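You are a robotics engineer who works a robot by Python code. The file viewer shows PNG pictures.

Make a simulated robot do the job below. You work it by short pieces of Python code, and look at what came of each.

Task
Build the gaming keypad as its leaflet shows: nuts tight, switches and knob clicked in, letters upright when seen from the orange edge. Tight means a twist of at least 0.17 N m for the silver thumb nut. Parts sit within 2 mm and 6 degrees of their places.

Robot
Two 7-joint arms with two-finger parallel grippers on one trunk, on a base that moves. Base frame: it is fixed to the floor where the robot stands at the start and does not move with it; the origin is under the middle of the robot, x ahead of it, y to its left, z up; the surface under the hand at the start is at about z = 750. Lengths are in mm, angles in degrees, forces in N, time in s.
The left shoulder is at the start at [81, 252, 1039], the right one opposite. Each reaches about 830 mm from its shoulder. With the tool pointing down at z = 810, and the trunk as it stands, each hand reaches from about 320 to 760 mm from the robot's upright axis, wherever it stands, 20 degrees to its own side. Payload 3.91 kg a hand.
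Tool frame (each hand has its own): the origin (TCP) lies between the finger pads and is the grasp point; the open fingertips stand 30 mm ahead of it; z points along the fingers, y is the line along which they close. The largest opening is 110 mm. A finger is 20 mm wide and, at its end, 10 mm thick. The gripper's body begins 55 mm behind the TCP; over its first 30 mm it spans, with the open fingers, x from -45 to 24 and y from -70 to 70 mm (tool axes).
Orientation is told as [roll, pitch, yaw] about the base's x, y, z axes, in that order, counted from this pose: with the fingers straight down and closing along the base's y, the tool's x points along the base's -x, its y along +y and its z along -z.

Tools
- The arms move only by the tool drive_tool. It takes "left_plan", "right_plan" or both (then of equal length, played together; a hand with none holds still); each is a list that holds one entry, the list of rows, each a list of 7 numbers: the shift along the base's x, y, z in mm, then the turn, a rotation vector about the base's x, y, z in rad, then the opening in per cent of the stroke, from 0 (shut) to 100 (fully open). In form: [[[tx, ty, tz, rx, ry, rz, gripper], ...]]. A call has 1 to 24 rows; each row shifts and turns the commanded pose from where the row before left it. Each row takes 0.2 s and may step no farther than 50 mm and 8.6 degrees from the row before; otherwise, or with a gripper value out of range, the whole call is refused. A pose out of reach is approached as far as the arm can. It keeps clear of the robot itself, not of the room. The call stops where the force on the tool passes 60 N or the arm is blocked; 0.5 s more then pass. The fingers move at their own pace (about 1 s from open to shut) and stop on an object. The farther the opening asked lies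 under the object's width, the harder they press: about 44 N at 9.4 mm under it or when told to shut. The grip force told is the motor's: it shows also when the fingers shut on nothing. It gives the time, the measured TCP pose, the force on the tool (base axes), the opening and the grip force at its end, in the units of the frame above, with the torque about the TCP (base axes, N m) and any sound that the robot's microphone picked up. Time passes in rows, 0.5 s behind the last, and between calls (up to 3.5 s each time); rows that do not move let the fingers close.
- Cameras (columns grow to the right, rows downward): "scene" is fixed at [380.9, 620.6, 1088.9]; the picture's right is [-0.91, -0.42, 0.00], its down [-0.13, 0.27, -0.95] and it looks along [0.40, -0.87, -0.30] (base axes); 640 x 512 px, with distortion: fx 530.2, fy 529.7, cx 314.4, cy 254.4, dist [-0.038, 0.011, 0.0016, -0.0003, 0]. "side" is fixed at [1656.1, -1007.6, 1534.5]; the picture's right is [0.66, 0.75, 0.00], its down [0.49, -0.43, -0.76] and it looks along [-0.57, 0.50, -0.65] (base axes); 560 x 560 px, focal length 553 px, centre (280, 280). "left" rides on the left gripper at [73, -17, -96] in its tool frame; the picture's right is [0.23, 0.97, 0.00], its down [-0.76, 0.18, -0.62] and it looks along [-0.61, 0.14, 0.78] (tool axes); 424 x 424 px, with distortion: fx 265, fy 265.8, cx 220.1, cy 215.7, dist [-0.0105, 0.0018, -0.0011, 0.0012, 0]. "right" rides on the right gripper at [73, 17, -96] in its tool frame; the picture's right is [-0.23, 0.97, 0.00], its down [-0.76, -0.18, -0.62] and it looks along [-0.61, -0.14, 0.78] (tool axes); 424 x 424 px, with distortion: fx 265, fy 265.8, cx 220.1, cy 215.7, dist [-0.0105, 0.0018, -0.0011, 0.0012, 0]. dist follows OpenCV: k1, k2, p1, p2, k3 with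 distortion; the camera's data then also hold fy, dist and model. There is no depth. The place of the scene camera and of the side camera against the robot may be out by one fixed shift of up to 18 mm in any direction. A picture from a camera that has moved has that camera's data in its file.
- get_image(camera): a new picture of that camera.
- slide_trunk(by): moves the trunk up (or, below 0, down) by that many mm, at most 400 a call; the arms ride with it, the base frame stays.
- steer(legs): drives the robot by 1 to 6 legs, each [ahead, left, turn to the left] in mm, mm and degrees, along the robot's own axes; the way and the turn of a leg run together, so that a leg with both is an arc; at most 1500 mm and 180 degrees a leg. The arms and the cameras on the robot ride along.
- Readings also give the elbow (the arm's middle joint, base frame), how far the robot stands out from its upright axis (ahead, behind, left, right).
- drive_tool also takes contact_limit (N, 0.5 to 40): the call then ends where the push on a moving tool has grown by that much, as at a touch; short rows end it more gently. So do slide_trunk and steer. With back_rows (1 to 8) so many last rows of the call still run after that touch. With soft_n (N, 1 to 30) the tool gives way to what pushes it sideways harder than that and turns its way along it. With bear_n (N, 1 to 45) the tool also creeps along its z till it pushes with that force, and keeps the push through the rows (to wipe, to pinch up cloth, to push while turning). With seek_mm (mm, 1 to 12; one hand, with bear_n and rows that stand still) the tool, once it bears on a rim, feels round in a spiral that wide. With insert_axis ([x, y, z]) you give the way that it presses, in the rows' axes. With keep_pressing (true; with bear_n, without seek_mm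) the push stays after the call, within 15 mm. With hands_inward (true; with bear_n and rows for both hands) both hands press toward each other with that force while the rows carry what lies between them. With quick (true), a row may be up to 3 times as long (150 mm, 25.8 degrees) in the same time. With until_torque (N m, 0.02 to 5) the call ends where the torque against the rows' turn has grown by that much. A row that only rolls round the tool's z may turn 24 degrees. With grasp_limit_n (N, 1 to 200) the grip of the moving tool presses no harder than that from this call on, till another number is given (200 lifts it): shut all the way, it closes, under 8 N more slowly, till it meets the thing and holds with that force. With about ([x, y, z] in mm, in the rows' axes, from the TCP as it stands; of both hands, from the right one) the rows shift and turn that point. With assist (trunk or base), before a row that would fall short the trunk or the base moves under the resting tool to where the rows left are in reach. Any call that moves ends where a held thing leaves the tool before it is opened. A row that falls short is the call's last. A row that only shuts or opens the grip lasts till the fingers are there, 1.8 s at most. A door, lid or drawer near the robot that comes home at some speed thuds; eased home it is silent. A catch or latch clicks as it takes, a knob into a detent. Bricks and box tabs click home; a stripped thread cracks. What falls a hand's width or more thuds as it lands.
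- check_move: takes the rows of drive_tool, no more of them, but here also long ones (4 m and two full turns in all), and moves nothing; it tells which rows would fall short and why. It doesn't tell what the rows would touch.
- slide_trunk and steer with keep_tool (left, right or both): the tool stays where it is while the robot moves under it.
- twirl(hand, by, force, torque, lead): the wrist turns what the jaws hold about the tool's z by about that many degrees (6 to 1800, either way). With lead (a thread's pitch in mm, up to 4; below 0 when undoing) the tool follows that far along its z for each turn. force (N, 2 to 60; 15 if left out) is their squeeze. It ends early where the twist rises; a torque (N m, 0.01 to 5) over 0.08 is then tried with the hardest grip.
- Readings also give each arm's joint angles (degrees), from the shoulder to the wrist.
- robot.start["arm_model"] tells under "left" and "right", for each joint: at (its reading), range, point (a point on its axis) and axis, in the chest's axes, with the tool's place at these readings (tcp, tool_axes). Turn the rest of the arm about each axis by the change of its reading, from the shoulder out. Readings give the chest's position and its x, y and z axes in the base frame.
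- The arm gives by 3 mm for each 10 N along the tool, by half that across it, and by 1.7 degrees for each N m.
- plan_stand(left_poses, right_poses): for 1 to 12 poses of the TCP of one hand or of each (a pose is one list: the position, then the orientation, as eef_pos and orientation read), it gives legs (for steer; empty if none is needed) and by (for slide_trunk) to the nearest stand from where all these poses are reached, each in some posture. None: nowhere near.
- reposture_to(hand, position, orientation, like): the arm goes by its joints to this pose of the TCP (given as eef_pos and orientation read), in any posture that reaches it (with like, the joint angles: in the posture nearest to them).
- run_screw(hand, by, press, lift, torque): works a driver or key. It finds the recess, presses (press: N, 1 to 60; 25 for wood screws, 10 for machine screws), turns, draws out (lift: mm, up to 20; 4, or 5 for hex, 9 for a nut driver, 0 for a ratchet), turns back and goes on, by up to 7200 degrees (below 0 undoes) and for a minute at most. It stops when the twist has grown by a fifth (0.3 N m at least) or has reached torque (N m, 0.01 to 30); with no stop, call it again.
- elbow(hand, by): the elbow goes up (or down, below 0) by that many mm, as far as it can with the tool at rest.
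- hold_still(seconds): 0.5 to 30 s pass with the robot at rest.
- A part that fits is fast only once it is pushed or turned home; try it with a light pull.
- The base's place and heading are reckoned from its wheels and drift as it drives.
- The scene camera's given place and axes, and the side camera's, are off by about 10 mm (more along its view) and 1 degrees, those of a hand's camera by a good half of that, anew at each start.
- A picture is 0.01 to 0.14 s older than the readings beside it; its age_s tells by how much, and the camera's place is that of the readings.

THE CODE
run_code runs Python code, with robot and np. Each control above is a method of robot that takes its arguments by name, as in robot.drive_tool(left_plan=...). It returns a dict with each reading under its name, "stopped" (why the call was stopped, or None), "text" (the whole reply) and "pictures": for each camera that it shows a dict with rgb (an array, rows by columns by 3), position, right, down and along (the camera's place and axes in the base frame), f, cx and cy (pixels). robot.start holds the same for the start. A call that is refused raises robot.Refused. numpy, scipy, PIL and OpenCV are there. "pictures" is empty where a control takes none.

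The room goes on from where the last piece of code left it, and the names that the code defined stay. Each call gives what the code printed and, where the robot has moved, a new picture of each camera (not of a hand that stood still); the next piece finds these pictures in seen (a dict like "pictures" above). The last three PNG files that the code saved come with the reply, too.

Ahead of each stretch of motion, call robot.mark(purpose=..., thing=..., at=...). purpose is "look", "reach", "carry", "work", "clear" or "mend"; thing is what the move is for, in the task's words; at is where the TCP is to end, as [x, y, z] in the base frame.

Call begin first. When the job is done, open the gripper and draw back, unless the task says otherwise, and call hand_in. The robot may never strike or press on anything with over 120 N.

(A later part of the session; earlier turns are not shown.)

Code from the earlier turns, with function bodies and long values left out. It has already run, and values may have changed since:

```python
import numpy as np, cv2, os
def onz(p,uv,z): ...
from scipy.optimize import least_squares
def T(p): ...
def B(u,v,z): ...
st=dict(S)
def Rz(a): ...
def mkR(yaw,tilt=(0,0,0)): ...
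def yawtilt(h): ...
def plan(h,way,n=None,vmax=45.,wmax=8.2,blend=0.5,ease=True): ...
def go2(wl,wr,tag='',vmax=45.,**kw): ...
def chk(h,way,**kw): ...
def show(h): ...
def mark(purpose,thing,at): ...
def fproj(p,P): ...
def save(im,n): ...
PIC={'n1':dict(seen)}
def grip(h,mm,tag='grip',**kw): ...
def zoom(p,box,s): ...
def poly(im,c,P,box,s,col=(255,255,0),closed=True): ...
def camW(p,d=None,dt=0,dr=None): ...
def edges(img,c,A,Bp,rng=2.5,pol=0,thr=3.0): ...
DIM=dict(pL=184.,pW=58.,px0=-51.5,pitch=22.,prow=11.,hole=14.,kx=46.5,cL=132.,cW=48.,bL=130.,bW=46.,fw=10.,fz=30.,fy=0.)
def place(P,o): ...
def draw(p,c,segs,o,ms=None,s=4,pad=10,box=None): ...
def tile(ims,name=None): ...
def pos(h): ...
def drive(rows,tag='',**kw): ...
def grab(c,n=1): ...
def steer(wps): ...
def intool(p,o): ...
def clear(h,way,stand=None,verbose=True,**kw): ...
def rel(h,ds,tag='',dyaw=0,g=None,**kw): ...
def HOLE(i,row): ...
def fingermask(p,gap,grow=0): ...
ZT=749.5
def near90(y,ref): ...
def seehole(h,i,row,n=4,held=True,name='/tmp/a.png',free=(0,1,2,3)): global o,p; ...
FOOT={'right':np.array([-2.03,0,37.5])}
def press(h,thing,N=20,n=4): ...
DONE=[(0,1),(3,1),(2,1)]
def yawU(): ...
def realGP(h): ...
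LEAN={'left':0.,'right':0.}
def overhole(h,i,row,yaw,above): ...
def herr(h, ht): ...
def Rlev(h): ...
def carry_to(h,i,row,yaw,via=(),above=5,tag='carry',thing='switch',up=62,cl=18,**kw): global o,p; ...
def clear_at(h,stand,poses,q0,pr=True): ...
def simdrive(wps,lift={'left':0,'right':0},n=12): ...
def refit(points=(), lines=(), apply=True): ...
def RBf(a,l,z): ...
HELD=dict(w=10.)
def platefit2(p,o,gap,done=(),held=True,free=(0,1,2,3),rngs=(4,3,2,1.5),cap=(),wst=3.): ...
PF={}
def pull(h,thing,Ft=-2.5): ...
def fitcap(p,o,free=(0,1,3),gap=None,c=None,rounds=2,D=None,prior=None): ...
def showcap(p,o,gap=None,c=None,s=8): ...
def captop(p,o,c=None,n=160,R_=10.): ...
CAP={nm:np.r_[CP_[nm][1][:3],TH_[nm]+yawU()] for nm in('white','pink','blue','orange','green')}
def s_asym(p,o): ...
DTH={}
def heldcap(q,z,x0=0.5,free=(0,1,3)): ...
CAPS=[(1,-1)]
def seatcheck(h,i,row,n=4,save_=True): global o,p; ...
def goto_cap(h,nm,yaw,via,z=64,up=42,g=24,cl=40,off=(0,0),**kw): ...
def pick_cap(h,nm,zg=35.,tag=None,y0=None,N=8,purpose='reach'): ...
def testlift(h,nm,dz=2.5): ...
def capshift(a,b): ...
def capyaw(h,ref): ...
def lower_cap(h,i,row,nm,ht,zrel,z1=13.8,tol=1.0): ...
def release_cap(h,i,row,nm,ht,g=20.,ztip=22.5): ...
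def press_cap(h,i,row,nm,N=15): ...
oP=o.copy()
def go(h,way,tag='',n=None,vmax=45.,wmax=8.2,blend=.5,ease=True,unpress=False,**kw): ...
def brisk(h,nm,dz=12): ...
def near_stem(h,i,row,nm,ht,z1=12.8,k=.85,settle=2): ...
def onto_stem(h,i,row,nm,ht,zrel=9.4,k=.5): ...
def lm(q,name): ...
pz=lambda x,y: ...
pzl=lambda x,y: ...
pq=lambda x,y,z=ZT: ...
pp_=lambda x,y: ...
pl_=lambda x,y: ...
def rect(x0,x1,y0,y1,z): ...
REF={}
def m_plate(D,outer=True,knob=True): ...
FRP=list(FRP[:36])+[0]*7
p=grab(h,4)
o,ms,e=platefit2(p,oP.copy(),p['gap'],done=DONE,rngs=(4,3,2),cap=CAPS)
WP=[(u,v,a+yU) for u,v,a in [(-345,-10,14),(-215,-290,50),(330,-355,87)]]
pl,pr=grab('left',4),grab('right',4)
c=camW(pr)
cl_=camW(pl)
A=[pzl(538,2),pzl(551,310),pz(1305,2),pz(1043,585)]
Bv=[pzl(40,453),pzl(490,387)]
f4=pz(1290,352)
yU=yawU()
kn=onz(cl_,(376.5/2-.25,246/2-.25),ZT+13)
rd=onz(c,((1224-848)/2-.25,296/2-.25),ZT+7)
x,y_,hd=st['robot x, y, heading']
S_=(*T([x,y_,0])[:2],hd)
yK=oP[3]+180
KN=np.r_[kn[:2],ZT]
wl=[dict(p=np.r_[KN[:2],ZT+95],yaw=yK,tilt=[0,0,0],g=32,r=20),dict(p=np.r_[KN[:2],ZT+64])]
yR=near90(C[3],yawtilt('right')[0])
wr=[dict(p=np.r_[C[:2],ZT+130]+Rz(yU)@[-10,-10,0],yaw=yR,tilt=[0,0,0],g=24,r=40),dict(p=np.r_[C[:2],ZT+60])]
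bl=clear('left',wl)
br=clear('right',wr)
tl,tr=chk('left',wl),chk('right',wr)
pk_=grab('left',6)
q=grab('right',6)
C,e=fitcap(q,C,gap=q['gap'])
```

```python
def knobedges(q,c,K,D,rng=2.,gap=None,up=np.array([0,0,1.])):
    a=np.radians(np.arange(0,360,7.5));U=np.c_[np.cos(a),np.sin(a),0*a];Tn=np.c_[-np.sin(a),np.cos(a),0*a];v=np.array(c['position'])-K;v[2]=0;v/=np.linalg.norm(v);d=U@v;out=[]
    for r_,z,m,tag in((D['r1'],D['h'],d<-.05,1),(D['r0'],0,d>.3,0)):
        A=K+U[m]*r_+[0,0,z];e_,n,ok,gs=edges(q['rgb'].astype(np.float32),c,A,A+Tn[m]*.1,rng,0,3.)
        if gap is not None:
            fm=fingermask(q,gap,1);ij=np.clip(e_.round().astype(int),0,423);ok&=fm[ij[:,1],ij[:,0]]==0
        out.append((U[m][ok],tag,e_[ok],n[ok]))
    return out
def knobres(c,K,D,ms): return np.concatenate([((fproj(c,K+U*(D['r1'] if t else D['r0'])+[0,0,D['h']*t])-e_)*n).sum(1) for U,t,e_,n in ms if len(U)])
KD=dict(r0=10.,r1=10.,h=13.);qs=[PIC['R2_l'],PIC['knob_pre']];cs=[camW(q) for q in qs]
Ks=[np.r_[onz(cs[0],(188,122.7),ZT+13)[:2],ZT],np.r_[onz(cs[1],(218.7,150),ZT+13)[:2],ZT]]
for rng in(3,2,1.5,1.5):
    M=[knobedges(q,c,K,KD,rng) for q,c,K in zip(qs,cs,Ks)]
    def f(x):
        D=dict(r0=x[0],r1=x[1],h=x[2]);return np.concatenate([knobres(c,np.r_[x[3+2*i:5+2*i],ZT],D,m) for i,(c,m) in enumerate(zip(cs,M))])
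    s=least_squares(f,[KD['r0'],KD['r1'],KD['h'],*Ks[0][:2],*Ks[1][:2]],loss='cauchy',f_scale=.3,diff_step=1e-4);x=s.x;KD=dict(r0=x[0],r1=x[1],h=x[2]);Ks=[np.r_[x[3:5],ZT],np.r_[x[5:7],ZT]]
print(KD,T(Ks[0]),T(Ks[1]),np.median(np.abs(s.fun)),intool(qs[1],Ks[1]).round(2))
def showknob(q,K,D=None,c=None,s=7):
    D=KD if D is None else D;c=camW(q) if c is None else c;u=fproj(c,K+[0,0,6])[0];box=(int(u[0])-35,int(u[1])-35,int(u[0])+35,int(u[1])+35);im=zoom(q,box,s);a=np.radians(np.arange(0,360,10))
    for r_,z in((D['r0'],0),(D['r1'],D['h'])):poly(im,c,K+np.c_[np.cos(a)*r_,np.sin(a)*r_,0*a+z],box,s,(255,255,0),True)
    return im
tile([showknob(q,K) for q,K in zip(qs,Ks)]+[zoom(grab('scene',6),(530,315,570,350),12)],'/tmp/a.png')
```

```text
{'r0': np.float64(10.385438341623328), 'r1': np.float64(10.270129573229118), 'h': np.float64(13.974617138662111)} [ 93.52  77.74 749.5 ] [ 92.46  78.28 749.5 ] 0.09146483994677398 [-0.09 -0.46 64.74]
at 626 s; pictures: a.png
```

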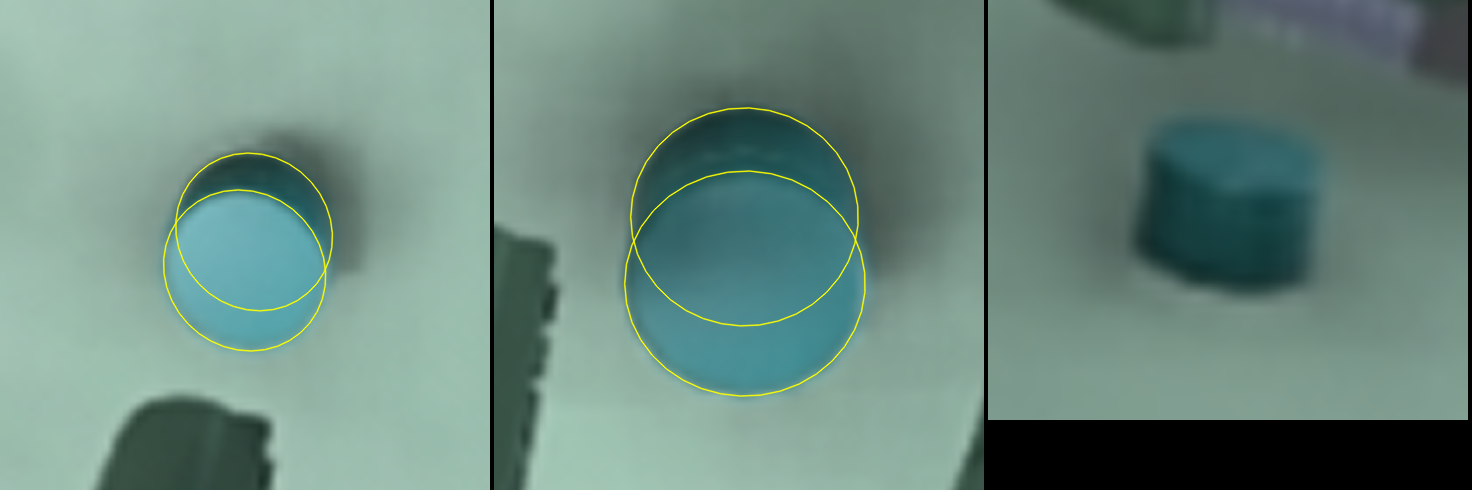

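```python
h='left';GP=realGP(h)
def fitknob(q,K,gap=None,c=None,free=(0,1),rngs=(3,2,1.5)):
    c=camW(q) if c is None else c;K=np.array(K,float);free=list(free)
    for rng in rngs:
        M=knobedges(q,c,K,KD,rng,gap)
        def f(x):
            k=K.copy();k[free]+=x;return knobres(c,k,KD,M)
        s=least_squares(f,np.zeros(len(free)),jac=lambda x:np.array([(f(x+d)-f(x-d))/.1 for d in np.eye(len(free))*.05]).T,loss='cauchy',f_scale=.3);K[free]+=s.x
    return K,np.median(np.abs(s.fun)),len(s.fun)
K=Ks[1];G=np.r_[K[:2],ZT+35]-mkR(yK)@[0,.45,0];mark('reach','knob',G)
go(h,[dict(p=G+[0,0,10],yaw=yK,tilt=[0,0,0],g=29,r=4),dict(p=G)],'knob_down',vmax=12,grasp_limit_n=25)
q=grab(h,4);PIC['knob_open']=q;K,e,n=fitknob(q,K,q['gap']);it=intool(q,K);print(it.round(2),e,n);show(h)
assert abs(it[0])<2.5 and abs(it[1]-.45)<2.5 and st[h+'_force'][2]<3
grip(h,0);show(h);q2=grab(h,4);PIC['knob_held']=q2;K2,e,n=fitknob(q2,K,q2['gap']);print(intool(q2,K2).round(2),e,n)
mark('carry','knob',pos(h)+[0,0,12]);rel(h,[[0,0,12]],'knob_lift');show(h);q3=grab(h,4);PIC['knob_up']=q3
K3,e,n=fitknob(q3,K2+pos(h)-q2['tcp'],q3['gap']);print(intool(q3,K3).round(2),e,n,capshift(q2,q3).round(2))
tile([showknob(q,K),showknob(q2,K2),showknob(q3,K3)],'/tmp/a.png')
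```

```text
[-0.62  1.38 34.98] 0.12774444974418286 44
left uvz [ 93.17  78.87 784.49] yaw 140.0 tilt [ 0.02 -0.28] F [-0.4, 0.3, 0.7] Tq [-0.03, 0.02, 0.01] gap 29.4 grip 0.1 q [74.7, 50.2, -82.2, 109.4, -118.9, 78.3, -46.1] elbow [-163.71  -79.23 1050.5 ]
left uvz [ 93.17  78.81 784.68] yaw 140.0 tilt [ 0.02 -0.28] F [-0.1, 0.9, -0.3] Tq [0.05, -0.01, 0.0] gap 20.0 grip 26.2 q [74.7, 50.2, -82.2, 109.4, -118.9, 78.3, -46.0] elbow [-163.71  -79.23 1050.5 ]
[-0.66  0.41 34.98] 0.15752760843060915 29
left uvz [ 93.34  79.11 796.7 ] yaw 140.0 tilt [ 0.02 -0.28] F [0.0, 0.5, -0.2] Tq [-0.01, -0.02, -0.01] gap 19.8 grip 25.8 q [75.6, 50.8, -81.6, 110.9, -117.9, 79.7, -45.7] elbow [-165.9   -79.94 1051.5 ]
[-0.76  0.4  34.98] 0.10625447893768078 28 [-0.8   0.4   0.88]
at 629 s; pictures: scene, left, side, a.png
```

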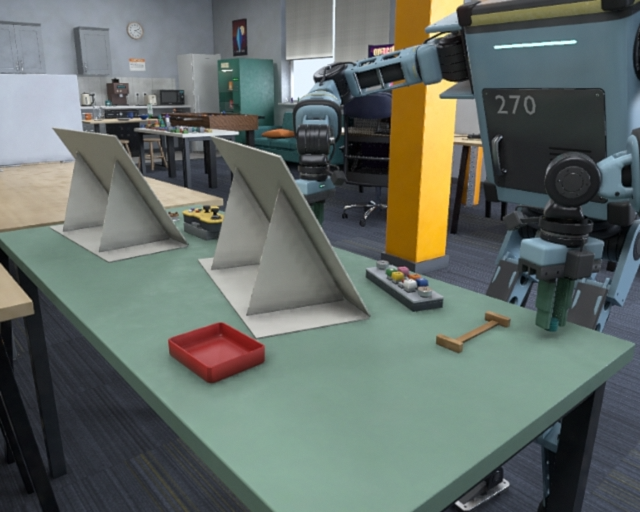

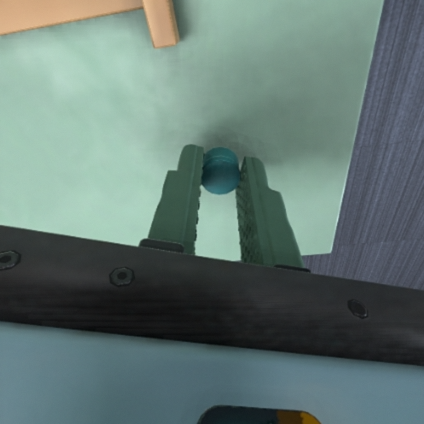

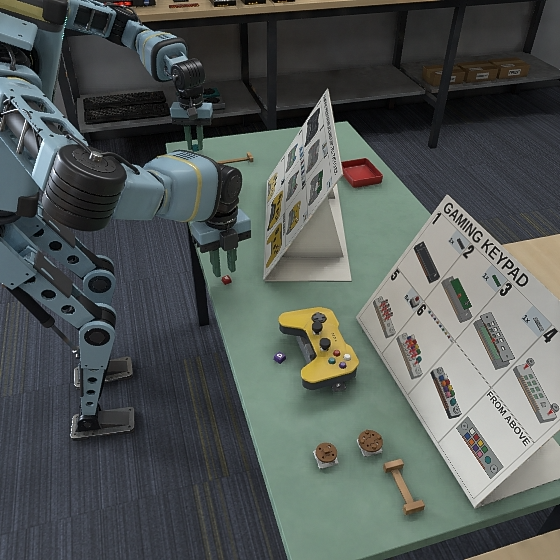

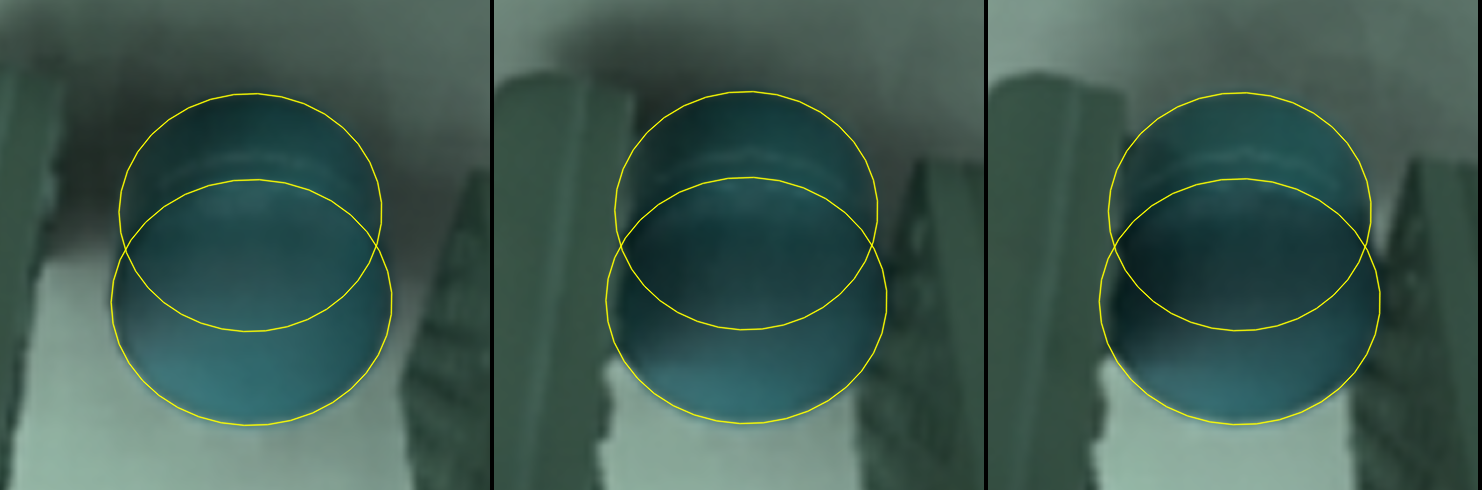

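```python
FOOT[h]=np.array([-.7,.42,35.]);LEAN[h]=0.
def ray(q,o_,x,y):
    c=camW(q);P=place([x,y,0],o_);Rm=Rz(-o_[3]);a=Rm@(np.array(c['position'])-o_[:3]);d=np.array([x,y,0.])-a;return a,d/np.linalg.norm(d)
rs=[ray(PIC['pink_over'],REF['pink_over'],1001.5/7-95,32-(1077-896)/7),ray(PIC['green_over'],REF['green_over'],970/7-95,32-245/7)]
A_=sum(np.eye(3)-np.outer(d,d) for a,d in rs);SH=np.linalg.solve(A_,sum((np.eye(3)-np.outer(d,d))@a for a,d in rs));print('shaft top',SH.round(2))
HOLE0=HOLE
def HOLE(i,row): return np.array([47.1,0,0.]) if i=='k' else HOLE0(i,row)
HELD0=dict(HELD);print(HELD);HELD['w']=10.6
via=[dict(p=B(250,70,850),yaw=yK,tilt=[0,0,0],r=60)]
ht=carry_to(h,'k',0,yK,via=via,above=17,tag='knob_over',thing='knob',up=35,cl=35)
K4,e,n=fitknob(p,p['tcp']+p['R']@FOOT[h],p['gap']);print(intool(p,K4).round(2),e,n,PF['sd'].round(2))
```

```text
shaft top [46.89 -0.45 11.97]
{'w': 10.0}
left clearance {'upper': (343, 9), 'elbow': (334, 9), 'fore': (188, 9), 'wrist': (140, 9), 'body': (103, 9), 'fing': (108, 9)} of 10 ik err 0.0 q [83.0, -0.0, -84.0, 77.0, -119.0, 89.0, -30.0] elbow [ 111.   10. 1031.]
every row is in reach
left uvz [407.76  91.03 823.53] yaw 140.0 tilt [ 0.01 -0.14] F [-1.1, -0.2, 0.2] Tq [-0.01, 0.01, 0.0] gap 19.8 grip 26.2 q [82.9, -0.1, -84.7, 78.0, -118.8, 88.8, -29.6] elbow [ 108.91   13.15 1032.6 ]
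plate [359.85 108.37 771.69] yaw -40.68 e 0.07 52 hole in tool [-4.17 -0.44 51.77] dyaw -0.68
err [-3.47 -0.86 16.77]
[-0.83  0.53 35.  ] 0.12080266624747825 26 [0.13 0.1  0.13 0.06]
at 632 s; pictures: scene, left, side, a.png
```

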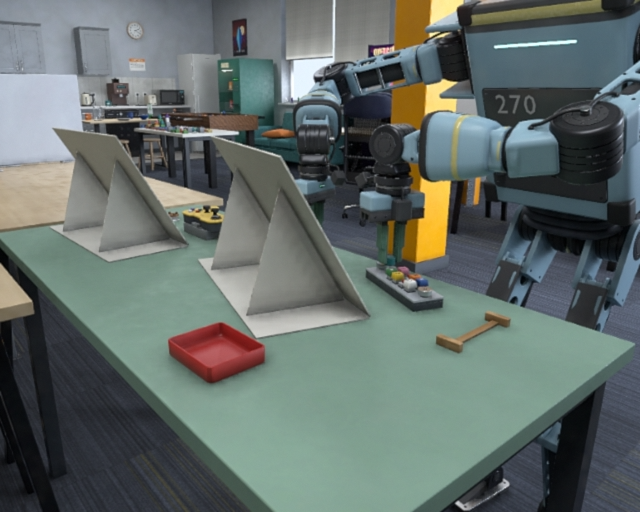

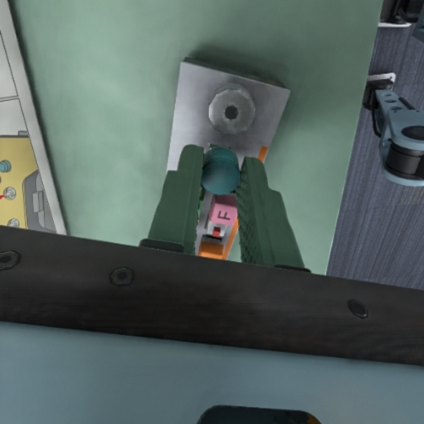

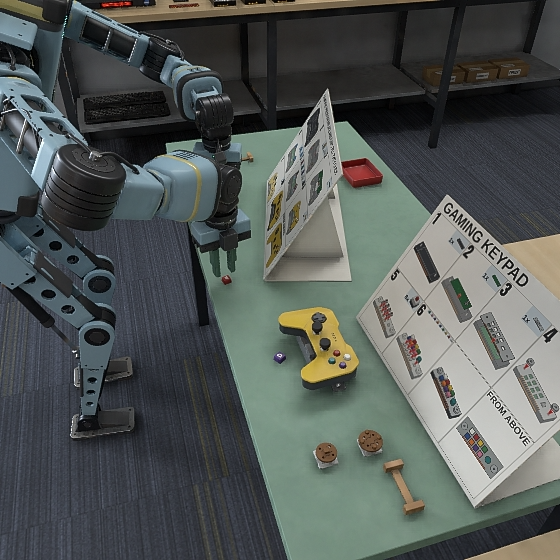

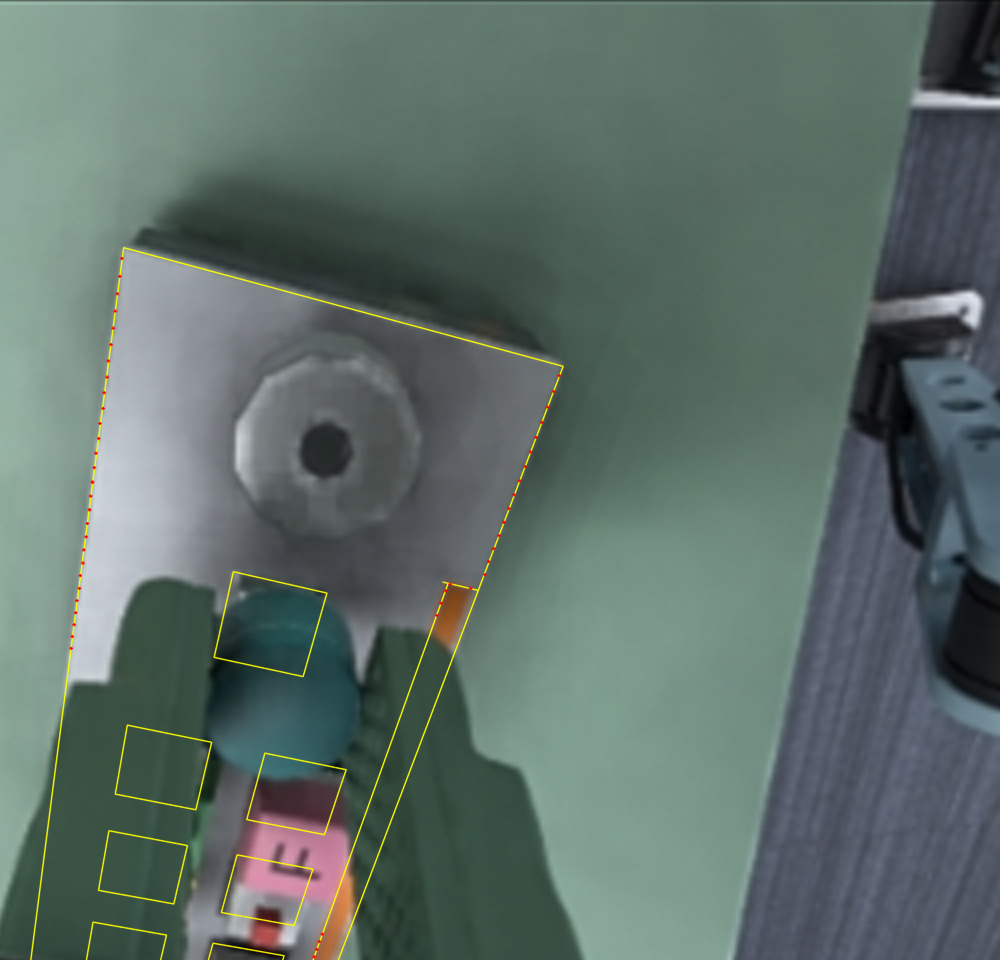

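```python
def HOLE(i,row): return np.array([47.0,-.2,0.]) if i=='k' else HOLE0(i,row)
FOOT[h]=np.array([-.8,.48,35.]);ht=intool(p,place(HOLE('k',0),o));e=herr(h,ht)
mark('carry','knob',pos(h)+Rlev(h)@(e-[0,0,2]))
m=Rlev(h)@np.r_[e[:2]*.9,e[2]-13.8];rel(h,[m*.65,m*.35,[0,0,0]],'knob_low',dyaw=-.6);show(h)
ht=seehole(h,'k',0,name=None);e=herr(h,ht);print(e.round(2),PF['sd'].round(2))
if np.linalg.norm(e[:2])<1.2:
    l=Rlev(h)@np.r_[e[:2]*.65,0]
    r=rel(h,[l+[0,0,-.4]]+[[0,0,-1.2]]*3+[[0,0,-1.8]]*5,'knob_in',contact_limit=4);show(h)
    ht=seehole(h,'k',0,name=None);e=herr(h,ht);print(e.round(2),PF['sd'].round(2))
    K4,e_,n=fitknob(p,p['tcp']+p['R']@FOOT[h],p['gap']);print(intool(p,K4).round(2))
save(zoom(p,(140,40,320,240),5),'/tmp/a.png')
```

```text
left uvz [404.85  92.35 820.37] yaw 139.4 tilt [ 0.02 -0.28] F [0.3, 0.0, 0.0] Tq [0.0, 0.05, 0.0] gap 19.8 grip 26.4 q [82.8, 0.2, -84.8, 77.7, -118.8, 88.4, -30.6] elbow [ 105.68   10.65 1031.9 ]
plate [359.45 108.22 771.23] yaw -40.73 e 0.06 61 hole in tool [-1.1   1.22 48.97] dyaw -0.13
[-0.3   0.74 13.97] [0.08 0.07 0.12 0.05]
>> heard: snap
left uvz [404.03  92.35 807.61] yaw 139.4 tilt [ 0.09 -0.21] F [0.0, 0.0, 1.1] Tq [0.01, 0.06, -0.01] gap 19.8 grip 26.2 q [81.9, 0.1, -85.6, 76.6, -119.4, 87.2, -31.0] elbow [ 106.95    6.97 1027.4 ]
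plate [359.04 109.27 770.62] yaw -40.79 e 0.08 46 hole in tool [-0.86  0.02 36.97] dyaw -0.19
[-0.06 -0.46  1.97] [0.13 0.1  0.11 0.07]
[-0.88  0.25 35.  ]
at 634 s; pictures: scene, left, side, a.png
```

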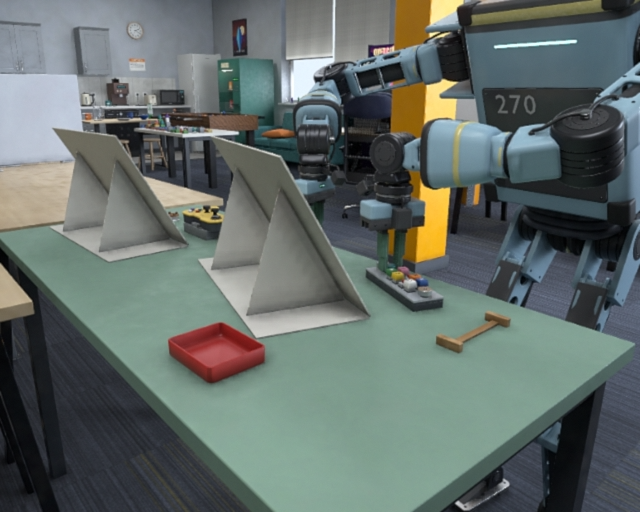

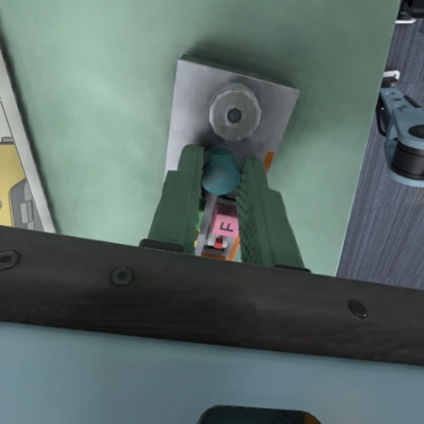

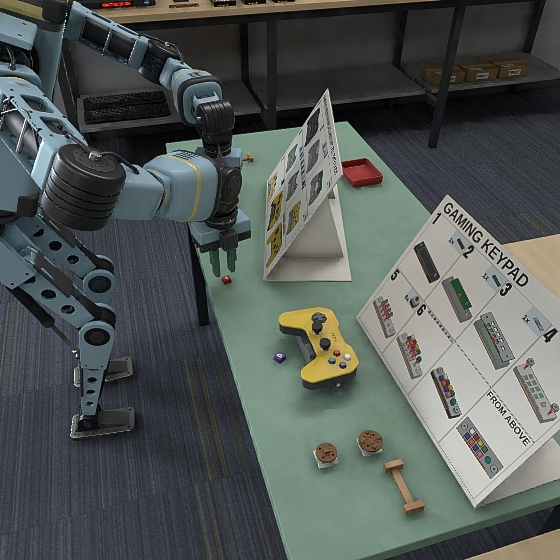

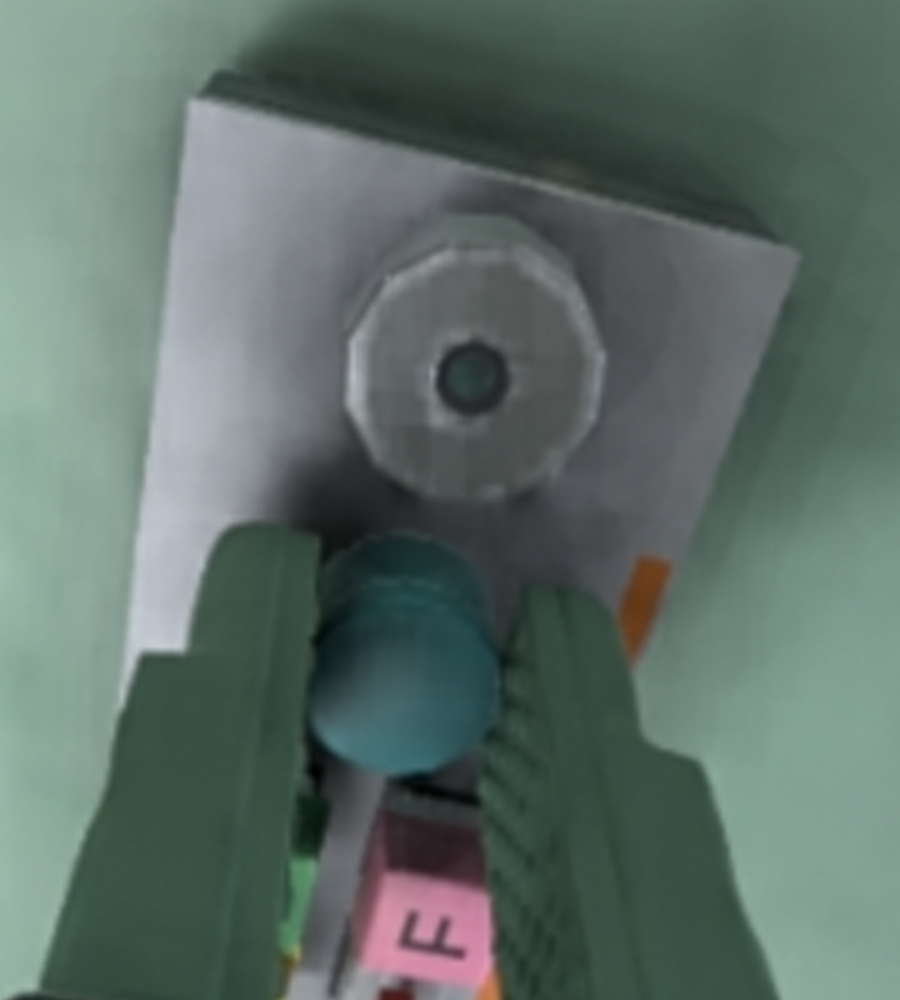

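```python
KNOB=True
sn=press(h,'knob',N=12,n=3);ht=seehole(h,'k',0,name=None);print(sn,herr(h,ht).round(2))
pull(h,'knob',Ft=-1.5);ht=seehole(h,'k',0,name=None);print(herr(h,ht).round(2),st[h+'_force'])
K4,e_,n=fitknob(p,p['tcp']+p['R']@FOOT[h],p['gap']);print(intool(p,K4).round(2))
```

```text
left uvz [402.63  93.13 808.79] yaw 139.4 tilt [ 0.09 -0.21] F [-2.6, -0.1, 14.9] Tq [-0.01, 0.11, 0.01] gap 19.8 grip 26.3 q [81.9, -0.1, -85.6, 76.3, -119.4, 87.1, -31.1] elbow [ 111.21    8.99 1029.5 ]
plate [357.96 109.89 771.36] yaw -40.78 e 0.05 47 hole in tool [-0.89  0.11 36.65] dyaw -0.18
False [-0.09 -0.37  1.65]
up 7.3 left uvz [402.53  93.1  809.64] yaw 139.4 tilt [-0.05 -0.22] F [0.0, 0.2, -1.2] Tq [0.0, 0.01, -0.04] gap 19.8 grip 26.1 q [82.0, 0.1, -85.6, 76.8, -119.3, 87.2, -30.9] elbow [ 102.79    8.4  1028.2 ]
up 0.1 left uvz [402.53  93.1  809.67] yaw 139.4 tilt [-0.05 -0.22] F [-0.1, -0.4, -1.4] Tq [-0.05, -0.04, -0.04] gap 19.8 grip 26.3 q [82.0, 0.2, -85.6, 76.7, -119.3, 87.1, -30.9] elbow [ 106.21   10.96 1027.7 ]
plate [357.97 109.38 771.52] yaw -40.77 e 0.07 45 hole in tool [-0.84  0.02 37.44] dyaw -0.17
[-0.04 -0.46  2.44] [-0.1, -0.4, -1.4]
[-0.91  0.47 35.  ]
at 637 s; pictures: scene, side
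```

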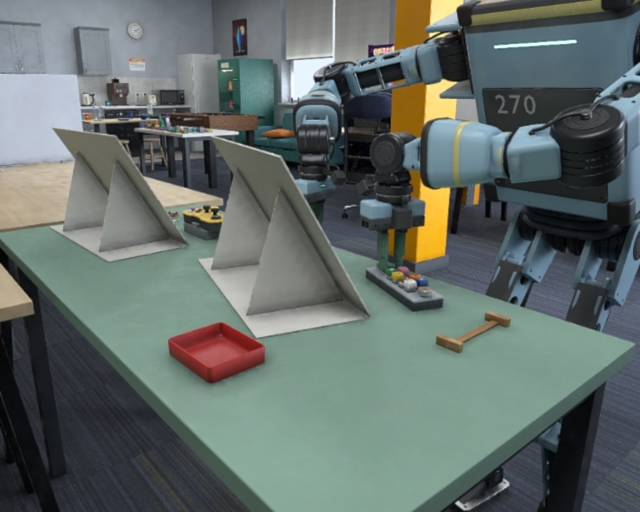

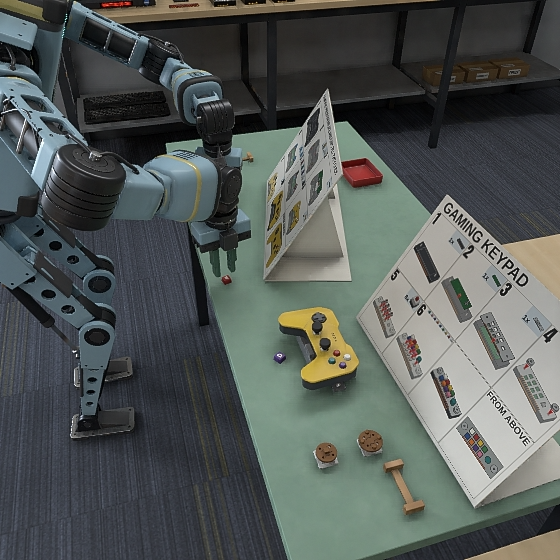

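```python
oP[:]=o;HELD.update(HELD0)
Pk=RBf(360,300,900);mark('clear','knob',Pk)
grip('left',28.,grasp_limit_n=200)
w=[dict(d=[0,0,50],r=35),dict(p=Pk)];GP=realGP('left');b=clear('left',w);t=chk('left',w);assert min(v[0] for v in b.values())>40 and 'every row' in t
go('left',w,'knob_off');show('left')
h='right';GP=realGP(h)
f=pick_cap(h,'red',zg=33.2,N=8.5);print(f,DTH)
if f is not None: print(brisk(h,'red',dz=10))
tile([zoom(PIC[k],(180,140,270,230),5) for k in('red_open','red_held','red_up') if k in PIC],'/tmp/a.png')
```

```text
left clearance {'upper': (347, 0), 'elbow': (338, 0), 'fore': (193, 0), 'wrist': (146, 0), 'body': (108, 0), 'fing': (100, 0)} of 11 ik err 0.0 q [81.0, 68.0, -76.0, 129.0, -107.0, 86.0, -47.0] elbow [-227. -134. 1120.]
left uvz [ 33.77  30.97 898.86] yaw 139.4 tilt [-0.04 -0.36] F [0.2, 0.3, 0.3] Tq [0.0, -0.01, 0.01] gap 27.5 grip 0.2 q [80.5, 68.0, -75.3, 129.1, -107.4, 86.1, -46.9] elbow [-226.64 -131.01 1116.9 ]
in tool [ 0.45  0.24 33.83] free z [-0.13  0.14 34.91] dyaw -0.1 F [0.7, 0.1, -0.4]
right uvz [693.14  42.37 783.53] yaw -7.1 tilt [ 0.2  -0.02] F [-0.2, 0.3, -0.1] Tq [0.01, 0.03, 0.01] gap 16.6 grip 8.2 q [84.9, 65.4, -96.1, 107.2, -111.0, 65.1, -59.2] elbow [ 862.87 -177.11 1113.6 ]
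held [ 0.68 -0.25 33.83  0.14]
[ 0.45  0.   33.83] {'left': -180.0, 'right': np.float64(0.0)}
right uvz [693.53  42.27 793.43] yaw -7.1 tilt [ 0.2  -0.02] F [0.3, 0.0, -0.3] Tq [0.0, -0.01, 0.0] gap 16.6 grip 8.3 q [85.6, 66.2, -95.6, 108.5, -110.4, 66.3, -59.2] elbow [ 864.39 -178.03 1119.7 ]
shift [0.   0.   0.99] gap 16.6 16.6
True
at 642 s; pictures: scene, right, left, side, a.png
```

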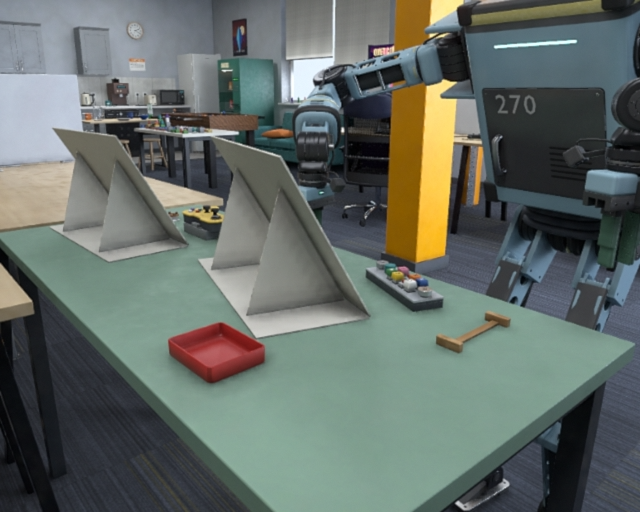

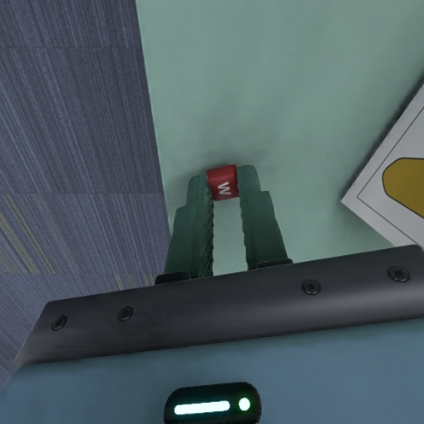

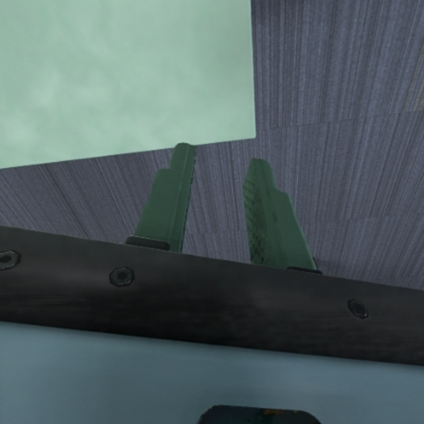

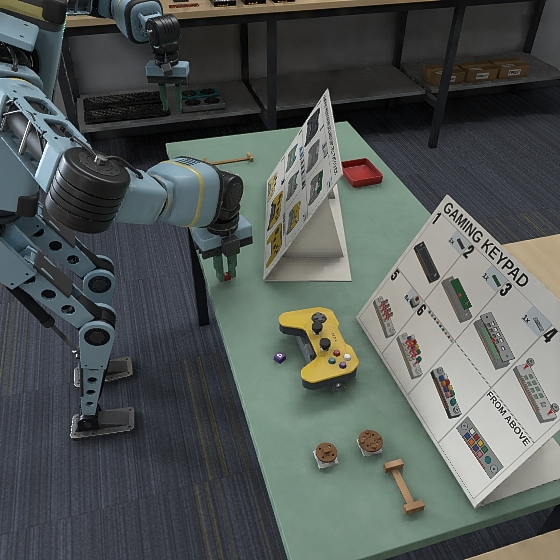

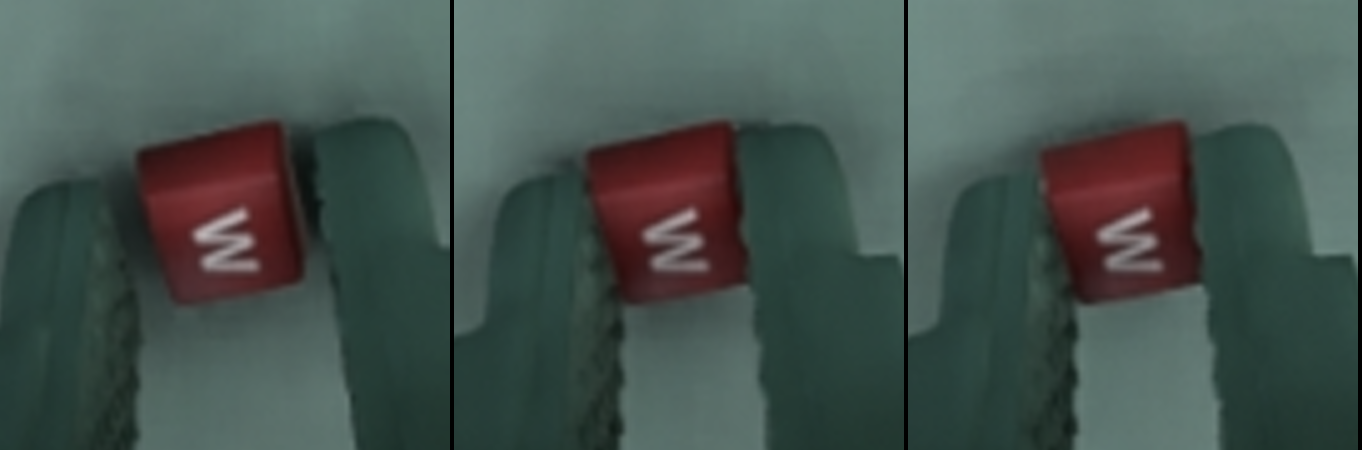

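```python
FOOT[h]=np.array([.3,0.,34.1]);y=capyaw(h,-40);print(y)
P=overhole(h,1,1,y,20)
w=[dict(p=B(670,58,803),r=20),dict(p=B(520,100,838),yaw=y+10,tilt=[0,0,0],r=50),dict(p=P+[0,0,15],yaw=y,r=14),dict(p=P)]
b=clear(h,w,vmax=18);t=chk(h,w);print(t);assert min(v[0] for v in b.values())>35 and 'every row' in t
rows=plan(h,w,vmax=19);r0=np.array(rows[0]);first=[[*(r0[:6]*k),r0[6]] for k in(.3,.7)];rows=[list(map(float,x)) for x in first]+rows[1:];print(len(rows))
mark('carry','red keycap',P);drive({h:rows},'red_over');show(h)
p=grab(h,4);PIC['red_over']=p;print(capshift(PIC['red_held'],p).round(2))
o,ms,e=platefit2(p,oP.copy(),p['gap'],done=DONE,rngs=(5,4,3,2),cap=CAPS)
ht=seehole(h,1,1,name=None);print('err',herr(h,ht).round(2),PF['stems'],PF['sd'].round(2))
o_,ms,e=platefit2(p,o,p['gap'],done=DONE,cap=CAPS)
save(draw(p,camW(p),m_plate(DIM),o,ms,s=4,box=(80,0,330,270)),'/tmp/a.png')
```

```text
-40.770226400455414
right clearance {'upper': (223, 18), 'elbow': (214, 18), 'fore': (150, 2), 'wrist': (95, 1), 'body': (55, 1), 'fing': (60, 1)} of 23 ik err 0.0 q [89.0, 10.0, -90.0, 82.0, -111.0, 83.0, 0.0] elbow [ 613.   -1. 1062.]
every row is in reach
23
right uvz [338.48 129.97 824.94] yaw -40.4 tilt [-0.21 -0.09] F [0.3, 0.5, 0.1] Tq [0.02, -0.01, 0.01] gap 16.6 grip 8.4 q [88.9, 10.3, -89.7, 81.7, -111.1, 83.5, -0.4] elbow [ 611.34   -0.14 1062.7 ]
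[-0.2   0.    0.97]
plate [359.84 108.73 771.25] yaw -40.98 e 0.06 50 hole in tool [-1.08 -0.75 54.3 ] dyaw -0.58
err [-1.38 -0.75 20.2 ] 0 [0.11 0.13 0.16 0.09]
at 647 s; pictures: scene, right, side, a.png
```

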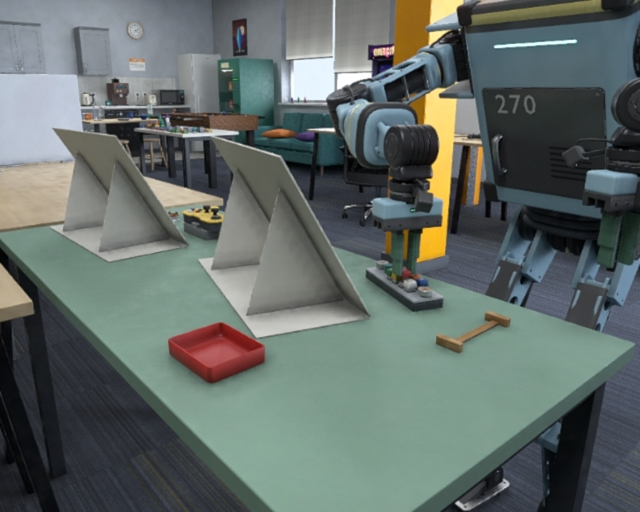

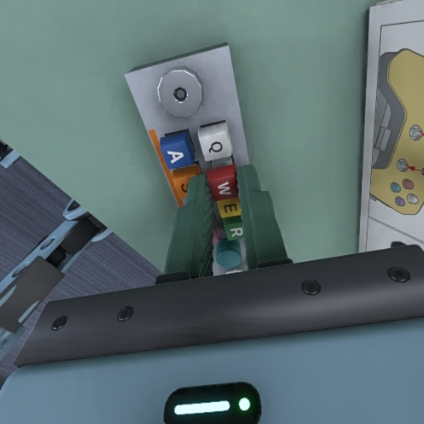

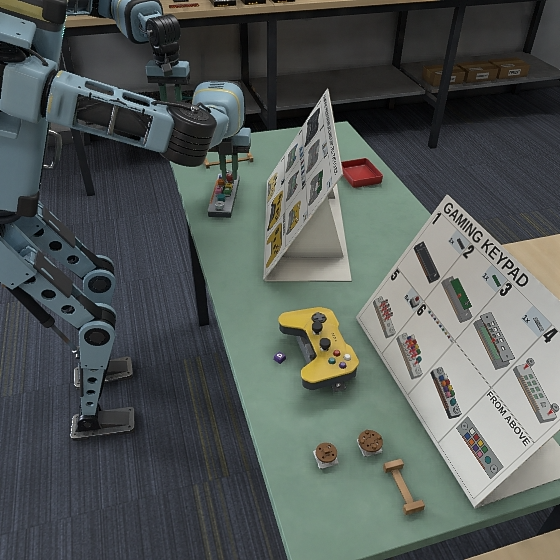

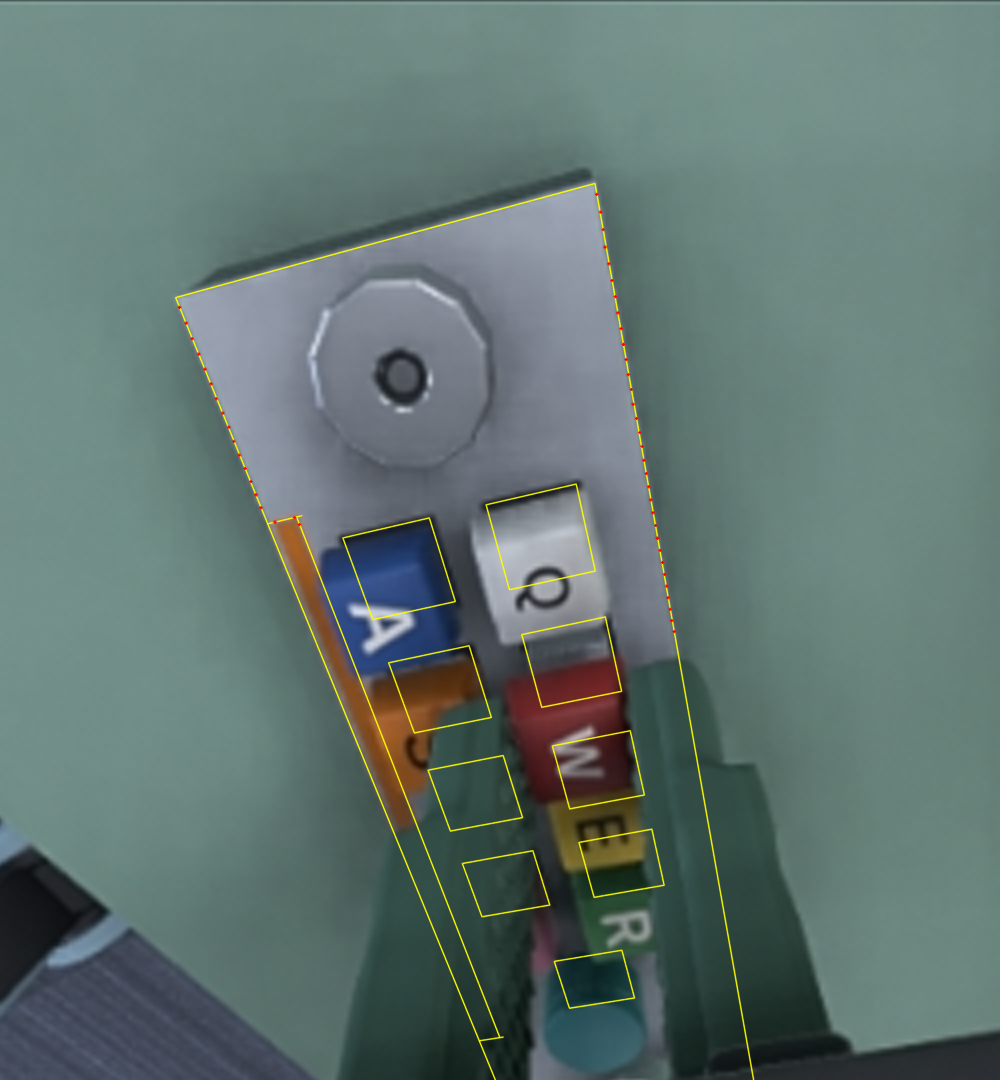

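```python
FRP[33]=FRP[35]=.35
ht=seehole(h,1,1,name=None);print('err',herr(h,ht).round(2),PF['sd'].round(2))
def capvs(i,row,z=8.1):
    H=place(HOLE(i,row)+[0,0,z],o);cc,e=fitcap(p,[*H,o[3]],gap=p['gap']);return np.r_[(Rz(-o[3])@(cc[:3]-H))[:2],cc[3]-o[3],e].round(2)
print('blue',capvs(0,-1),'white',capvs(0,1))
ht=near_stem(h,1,1,'red',ht,z1=19.3-(FOOT[h][2]-30),k=.85,settle=2)
print('blue',capvs(0,-1),'white',capvs(0,1),'held',heldcap(p,FOOT[h][2],FOOT[h][0])[0].round(2),capshift(PIC['red_held'],p).round(2))
save(zoom(p,(140,100,300,260),6),'/tmp/a.png')
```

```text
plate [359.61 108.87 771.24] yaw -40.94 e 0.07 79 hole in tool [-0.8  -0.72 54.32] dyaw -0.54
err [-1.1  -0.72 20.22] [0.05 0.06 0.15 0.06]
blue [0.4  0.2  0.28 8.94] white [0.17 0.17 0.19 5.22]
right uvz [339.   128.9  820.49] yaw -40.4 tilt [-0.14 -0.01] F [0.3, -0.1, 0.1] Tq [0.0, 0.01, 0.01] gap 16.6 grip 8.2 q [88.4, 10.3, -90.0, 81.4, -111.5, 82.9, -0.5] elbow [ 614.26   -3.64 1062.1 ]
plate [359.48 108.3  771.54] yaw -40.99 e 0.07 77 hole in tool [-0.18 -0.42 48.82] dyaw -0.59
err [-0.48 -0.42 14.72] 0 [0.05 0.06 0.15 0.06]
blue [0.43 0.21 0.55 9.38] white [0.12 0.16 0.32 5.2 ] held [ 0.47  0.19 34.1  -1.24] [-0.2   0.    0.95]
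at 648 s; pictures: scene, right, side, a.png
```

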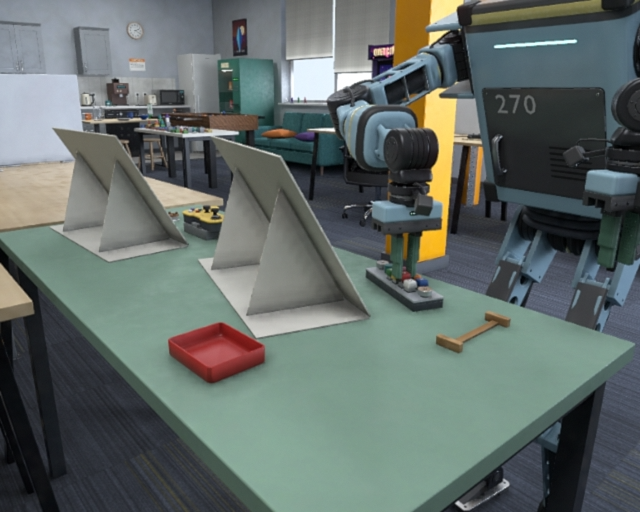

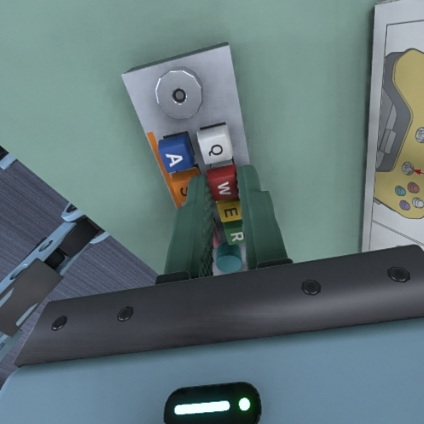

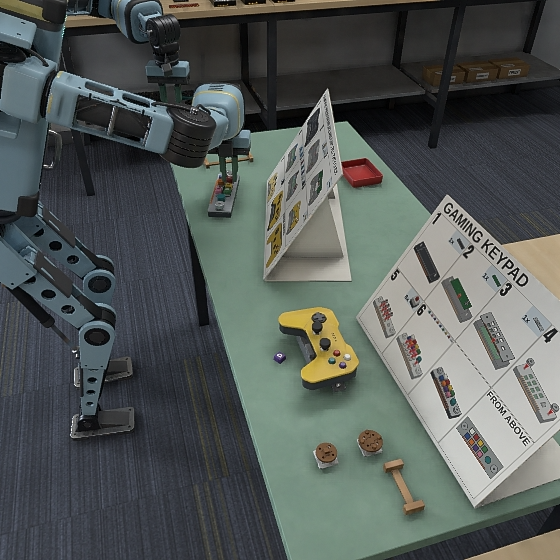

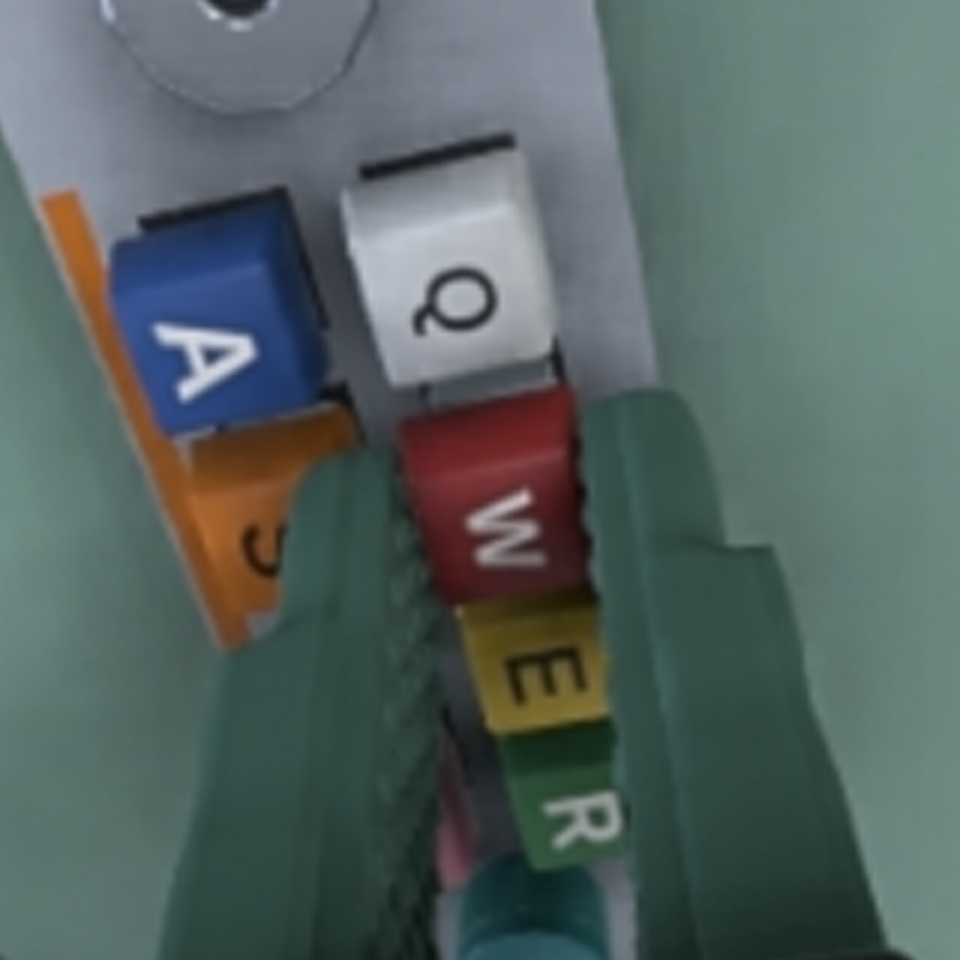

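```python
l=Rlev(h)@np.r_[-.6,-.3,.45];rel(h,[l,[0,0,0]],'red_fix',dyaw=-.5,contact_limit=2.5);show(h)
ht=seehole(h,1,1,name=None);e=herr(h,ht);print(e.round(2))
pa=p
if np.linalg.norm(e[:2]-[.25,0])<.65:
    mark('clear','red keycap',pos(h));grip(h,20.);show(h);CAPS.append((1,1))
    out=seatcheck(h,1,1,save_=False);print(capshift(pa,p).round(2))
tile([zoom(x,(170,130,280,240),6) for x in(pa,p)],'/tmp/a.png')
```

```text
right uvz [339.56 128.16 820.13] yaw -41.2 tilt [-0.14 -0.01] F [0.7, -0.5, 0.1] Tq [0.0, 0.05, -0.02] gap 16.6 grip 8.6 q [88.2, 10.6, -90.0, 81.8, -111.7, 82.9, 0.4] elbow [ 618.8    -2.36 1059.1 ]
plate [359.2  108.98 772.29] yaw -40.91 e 0.06 78 hole in tool [ 1.16  0.36 47.87] dyaw 0.29
[ 0.86  0.36 13.77]
at 649 s; pictures: scene, side, a.png
```

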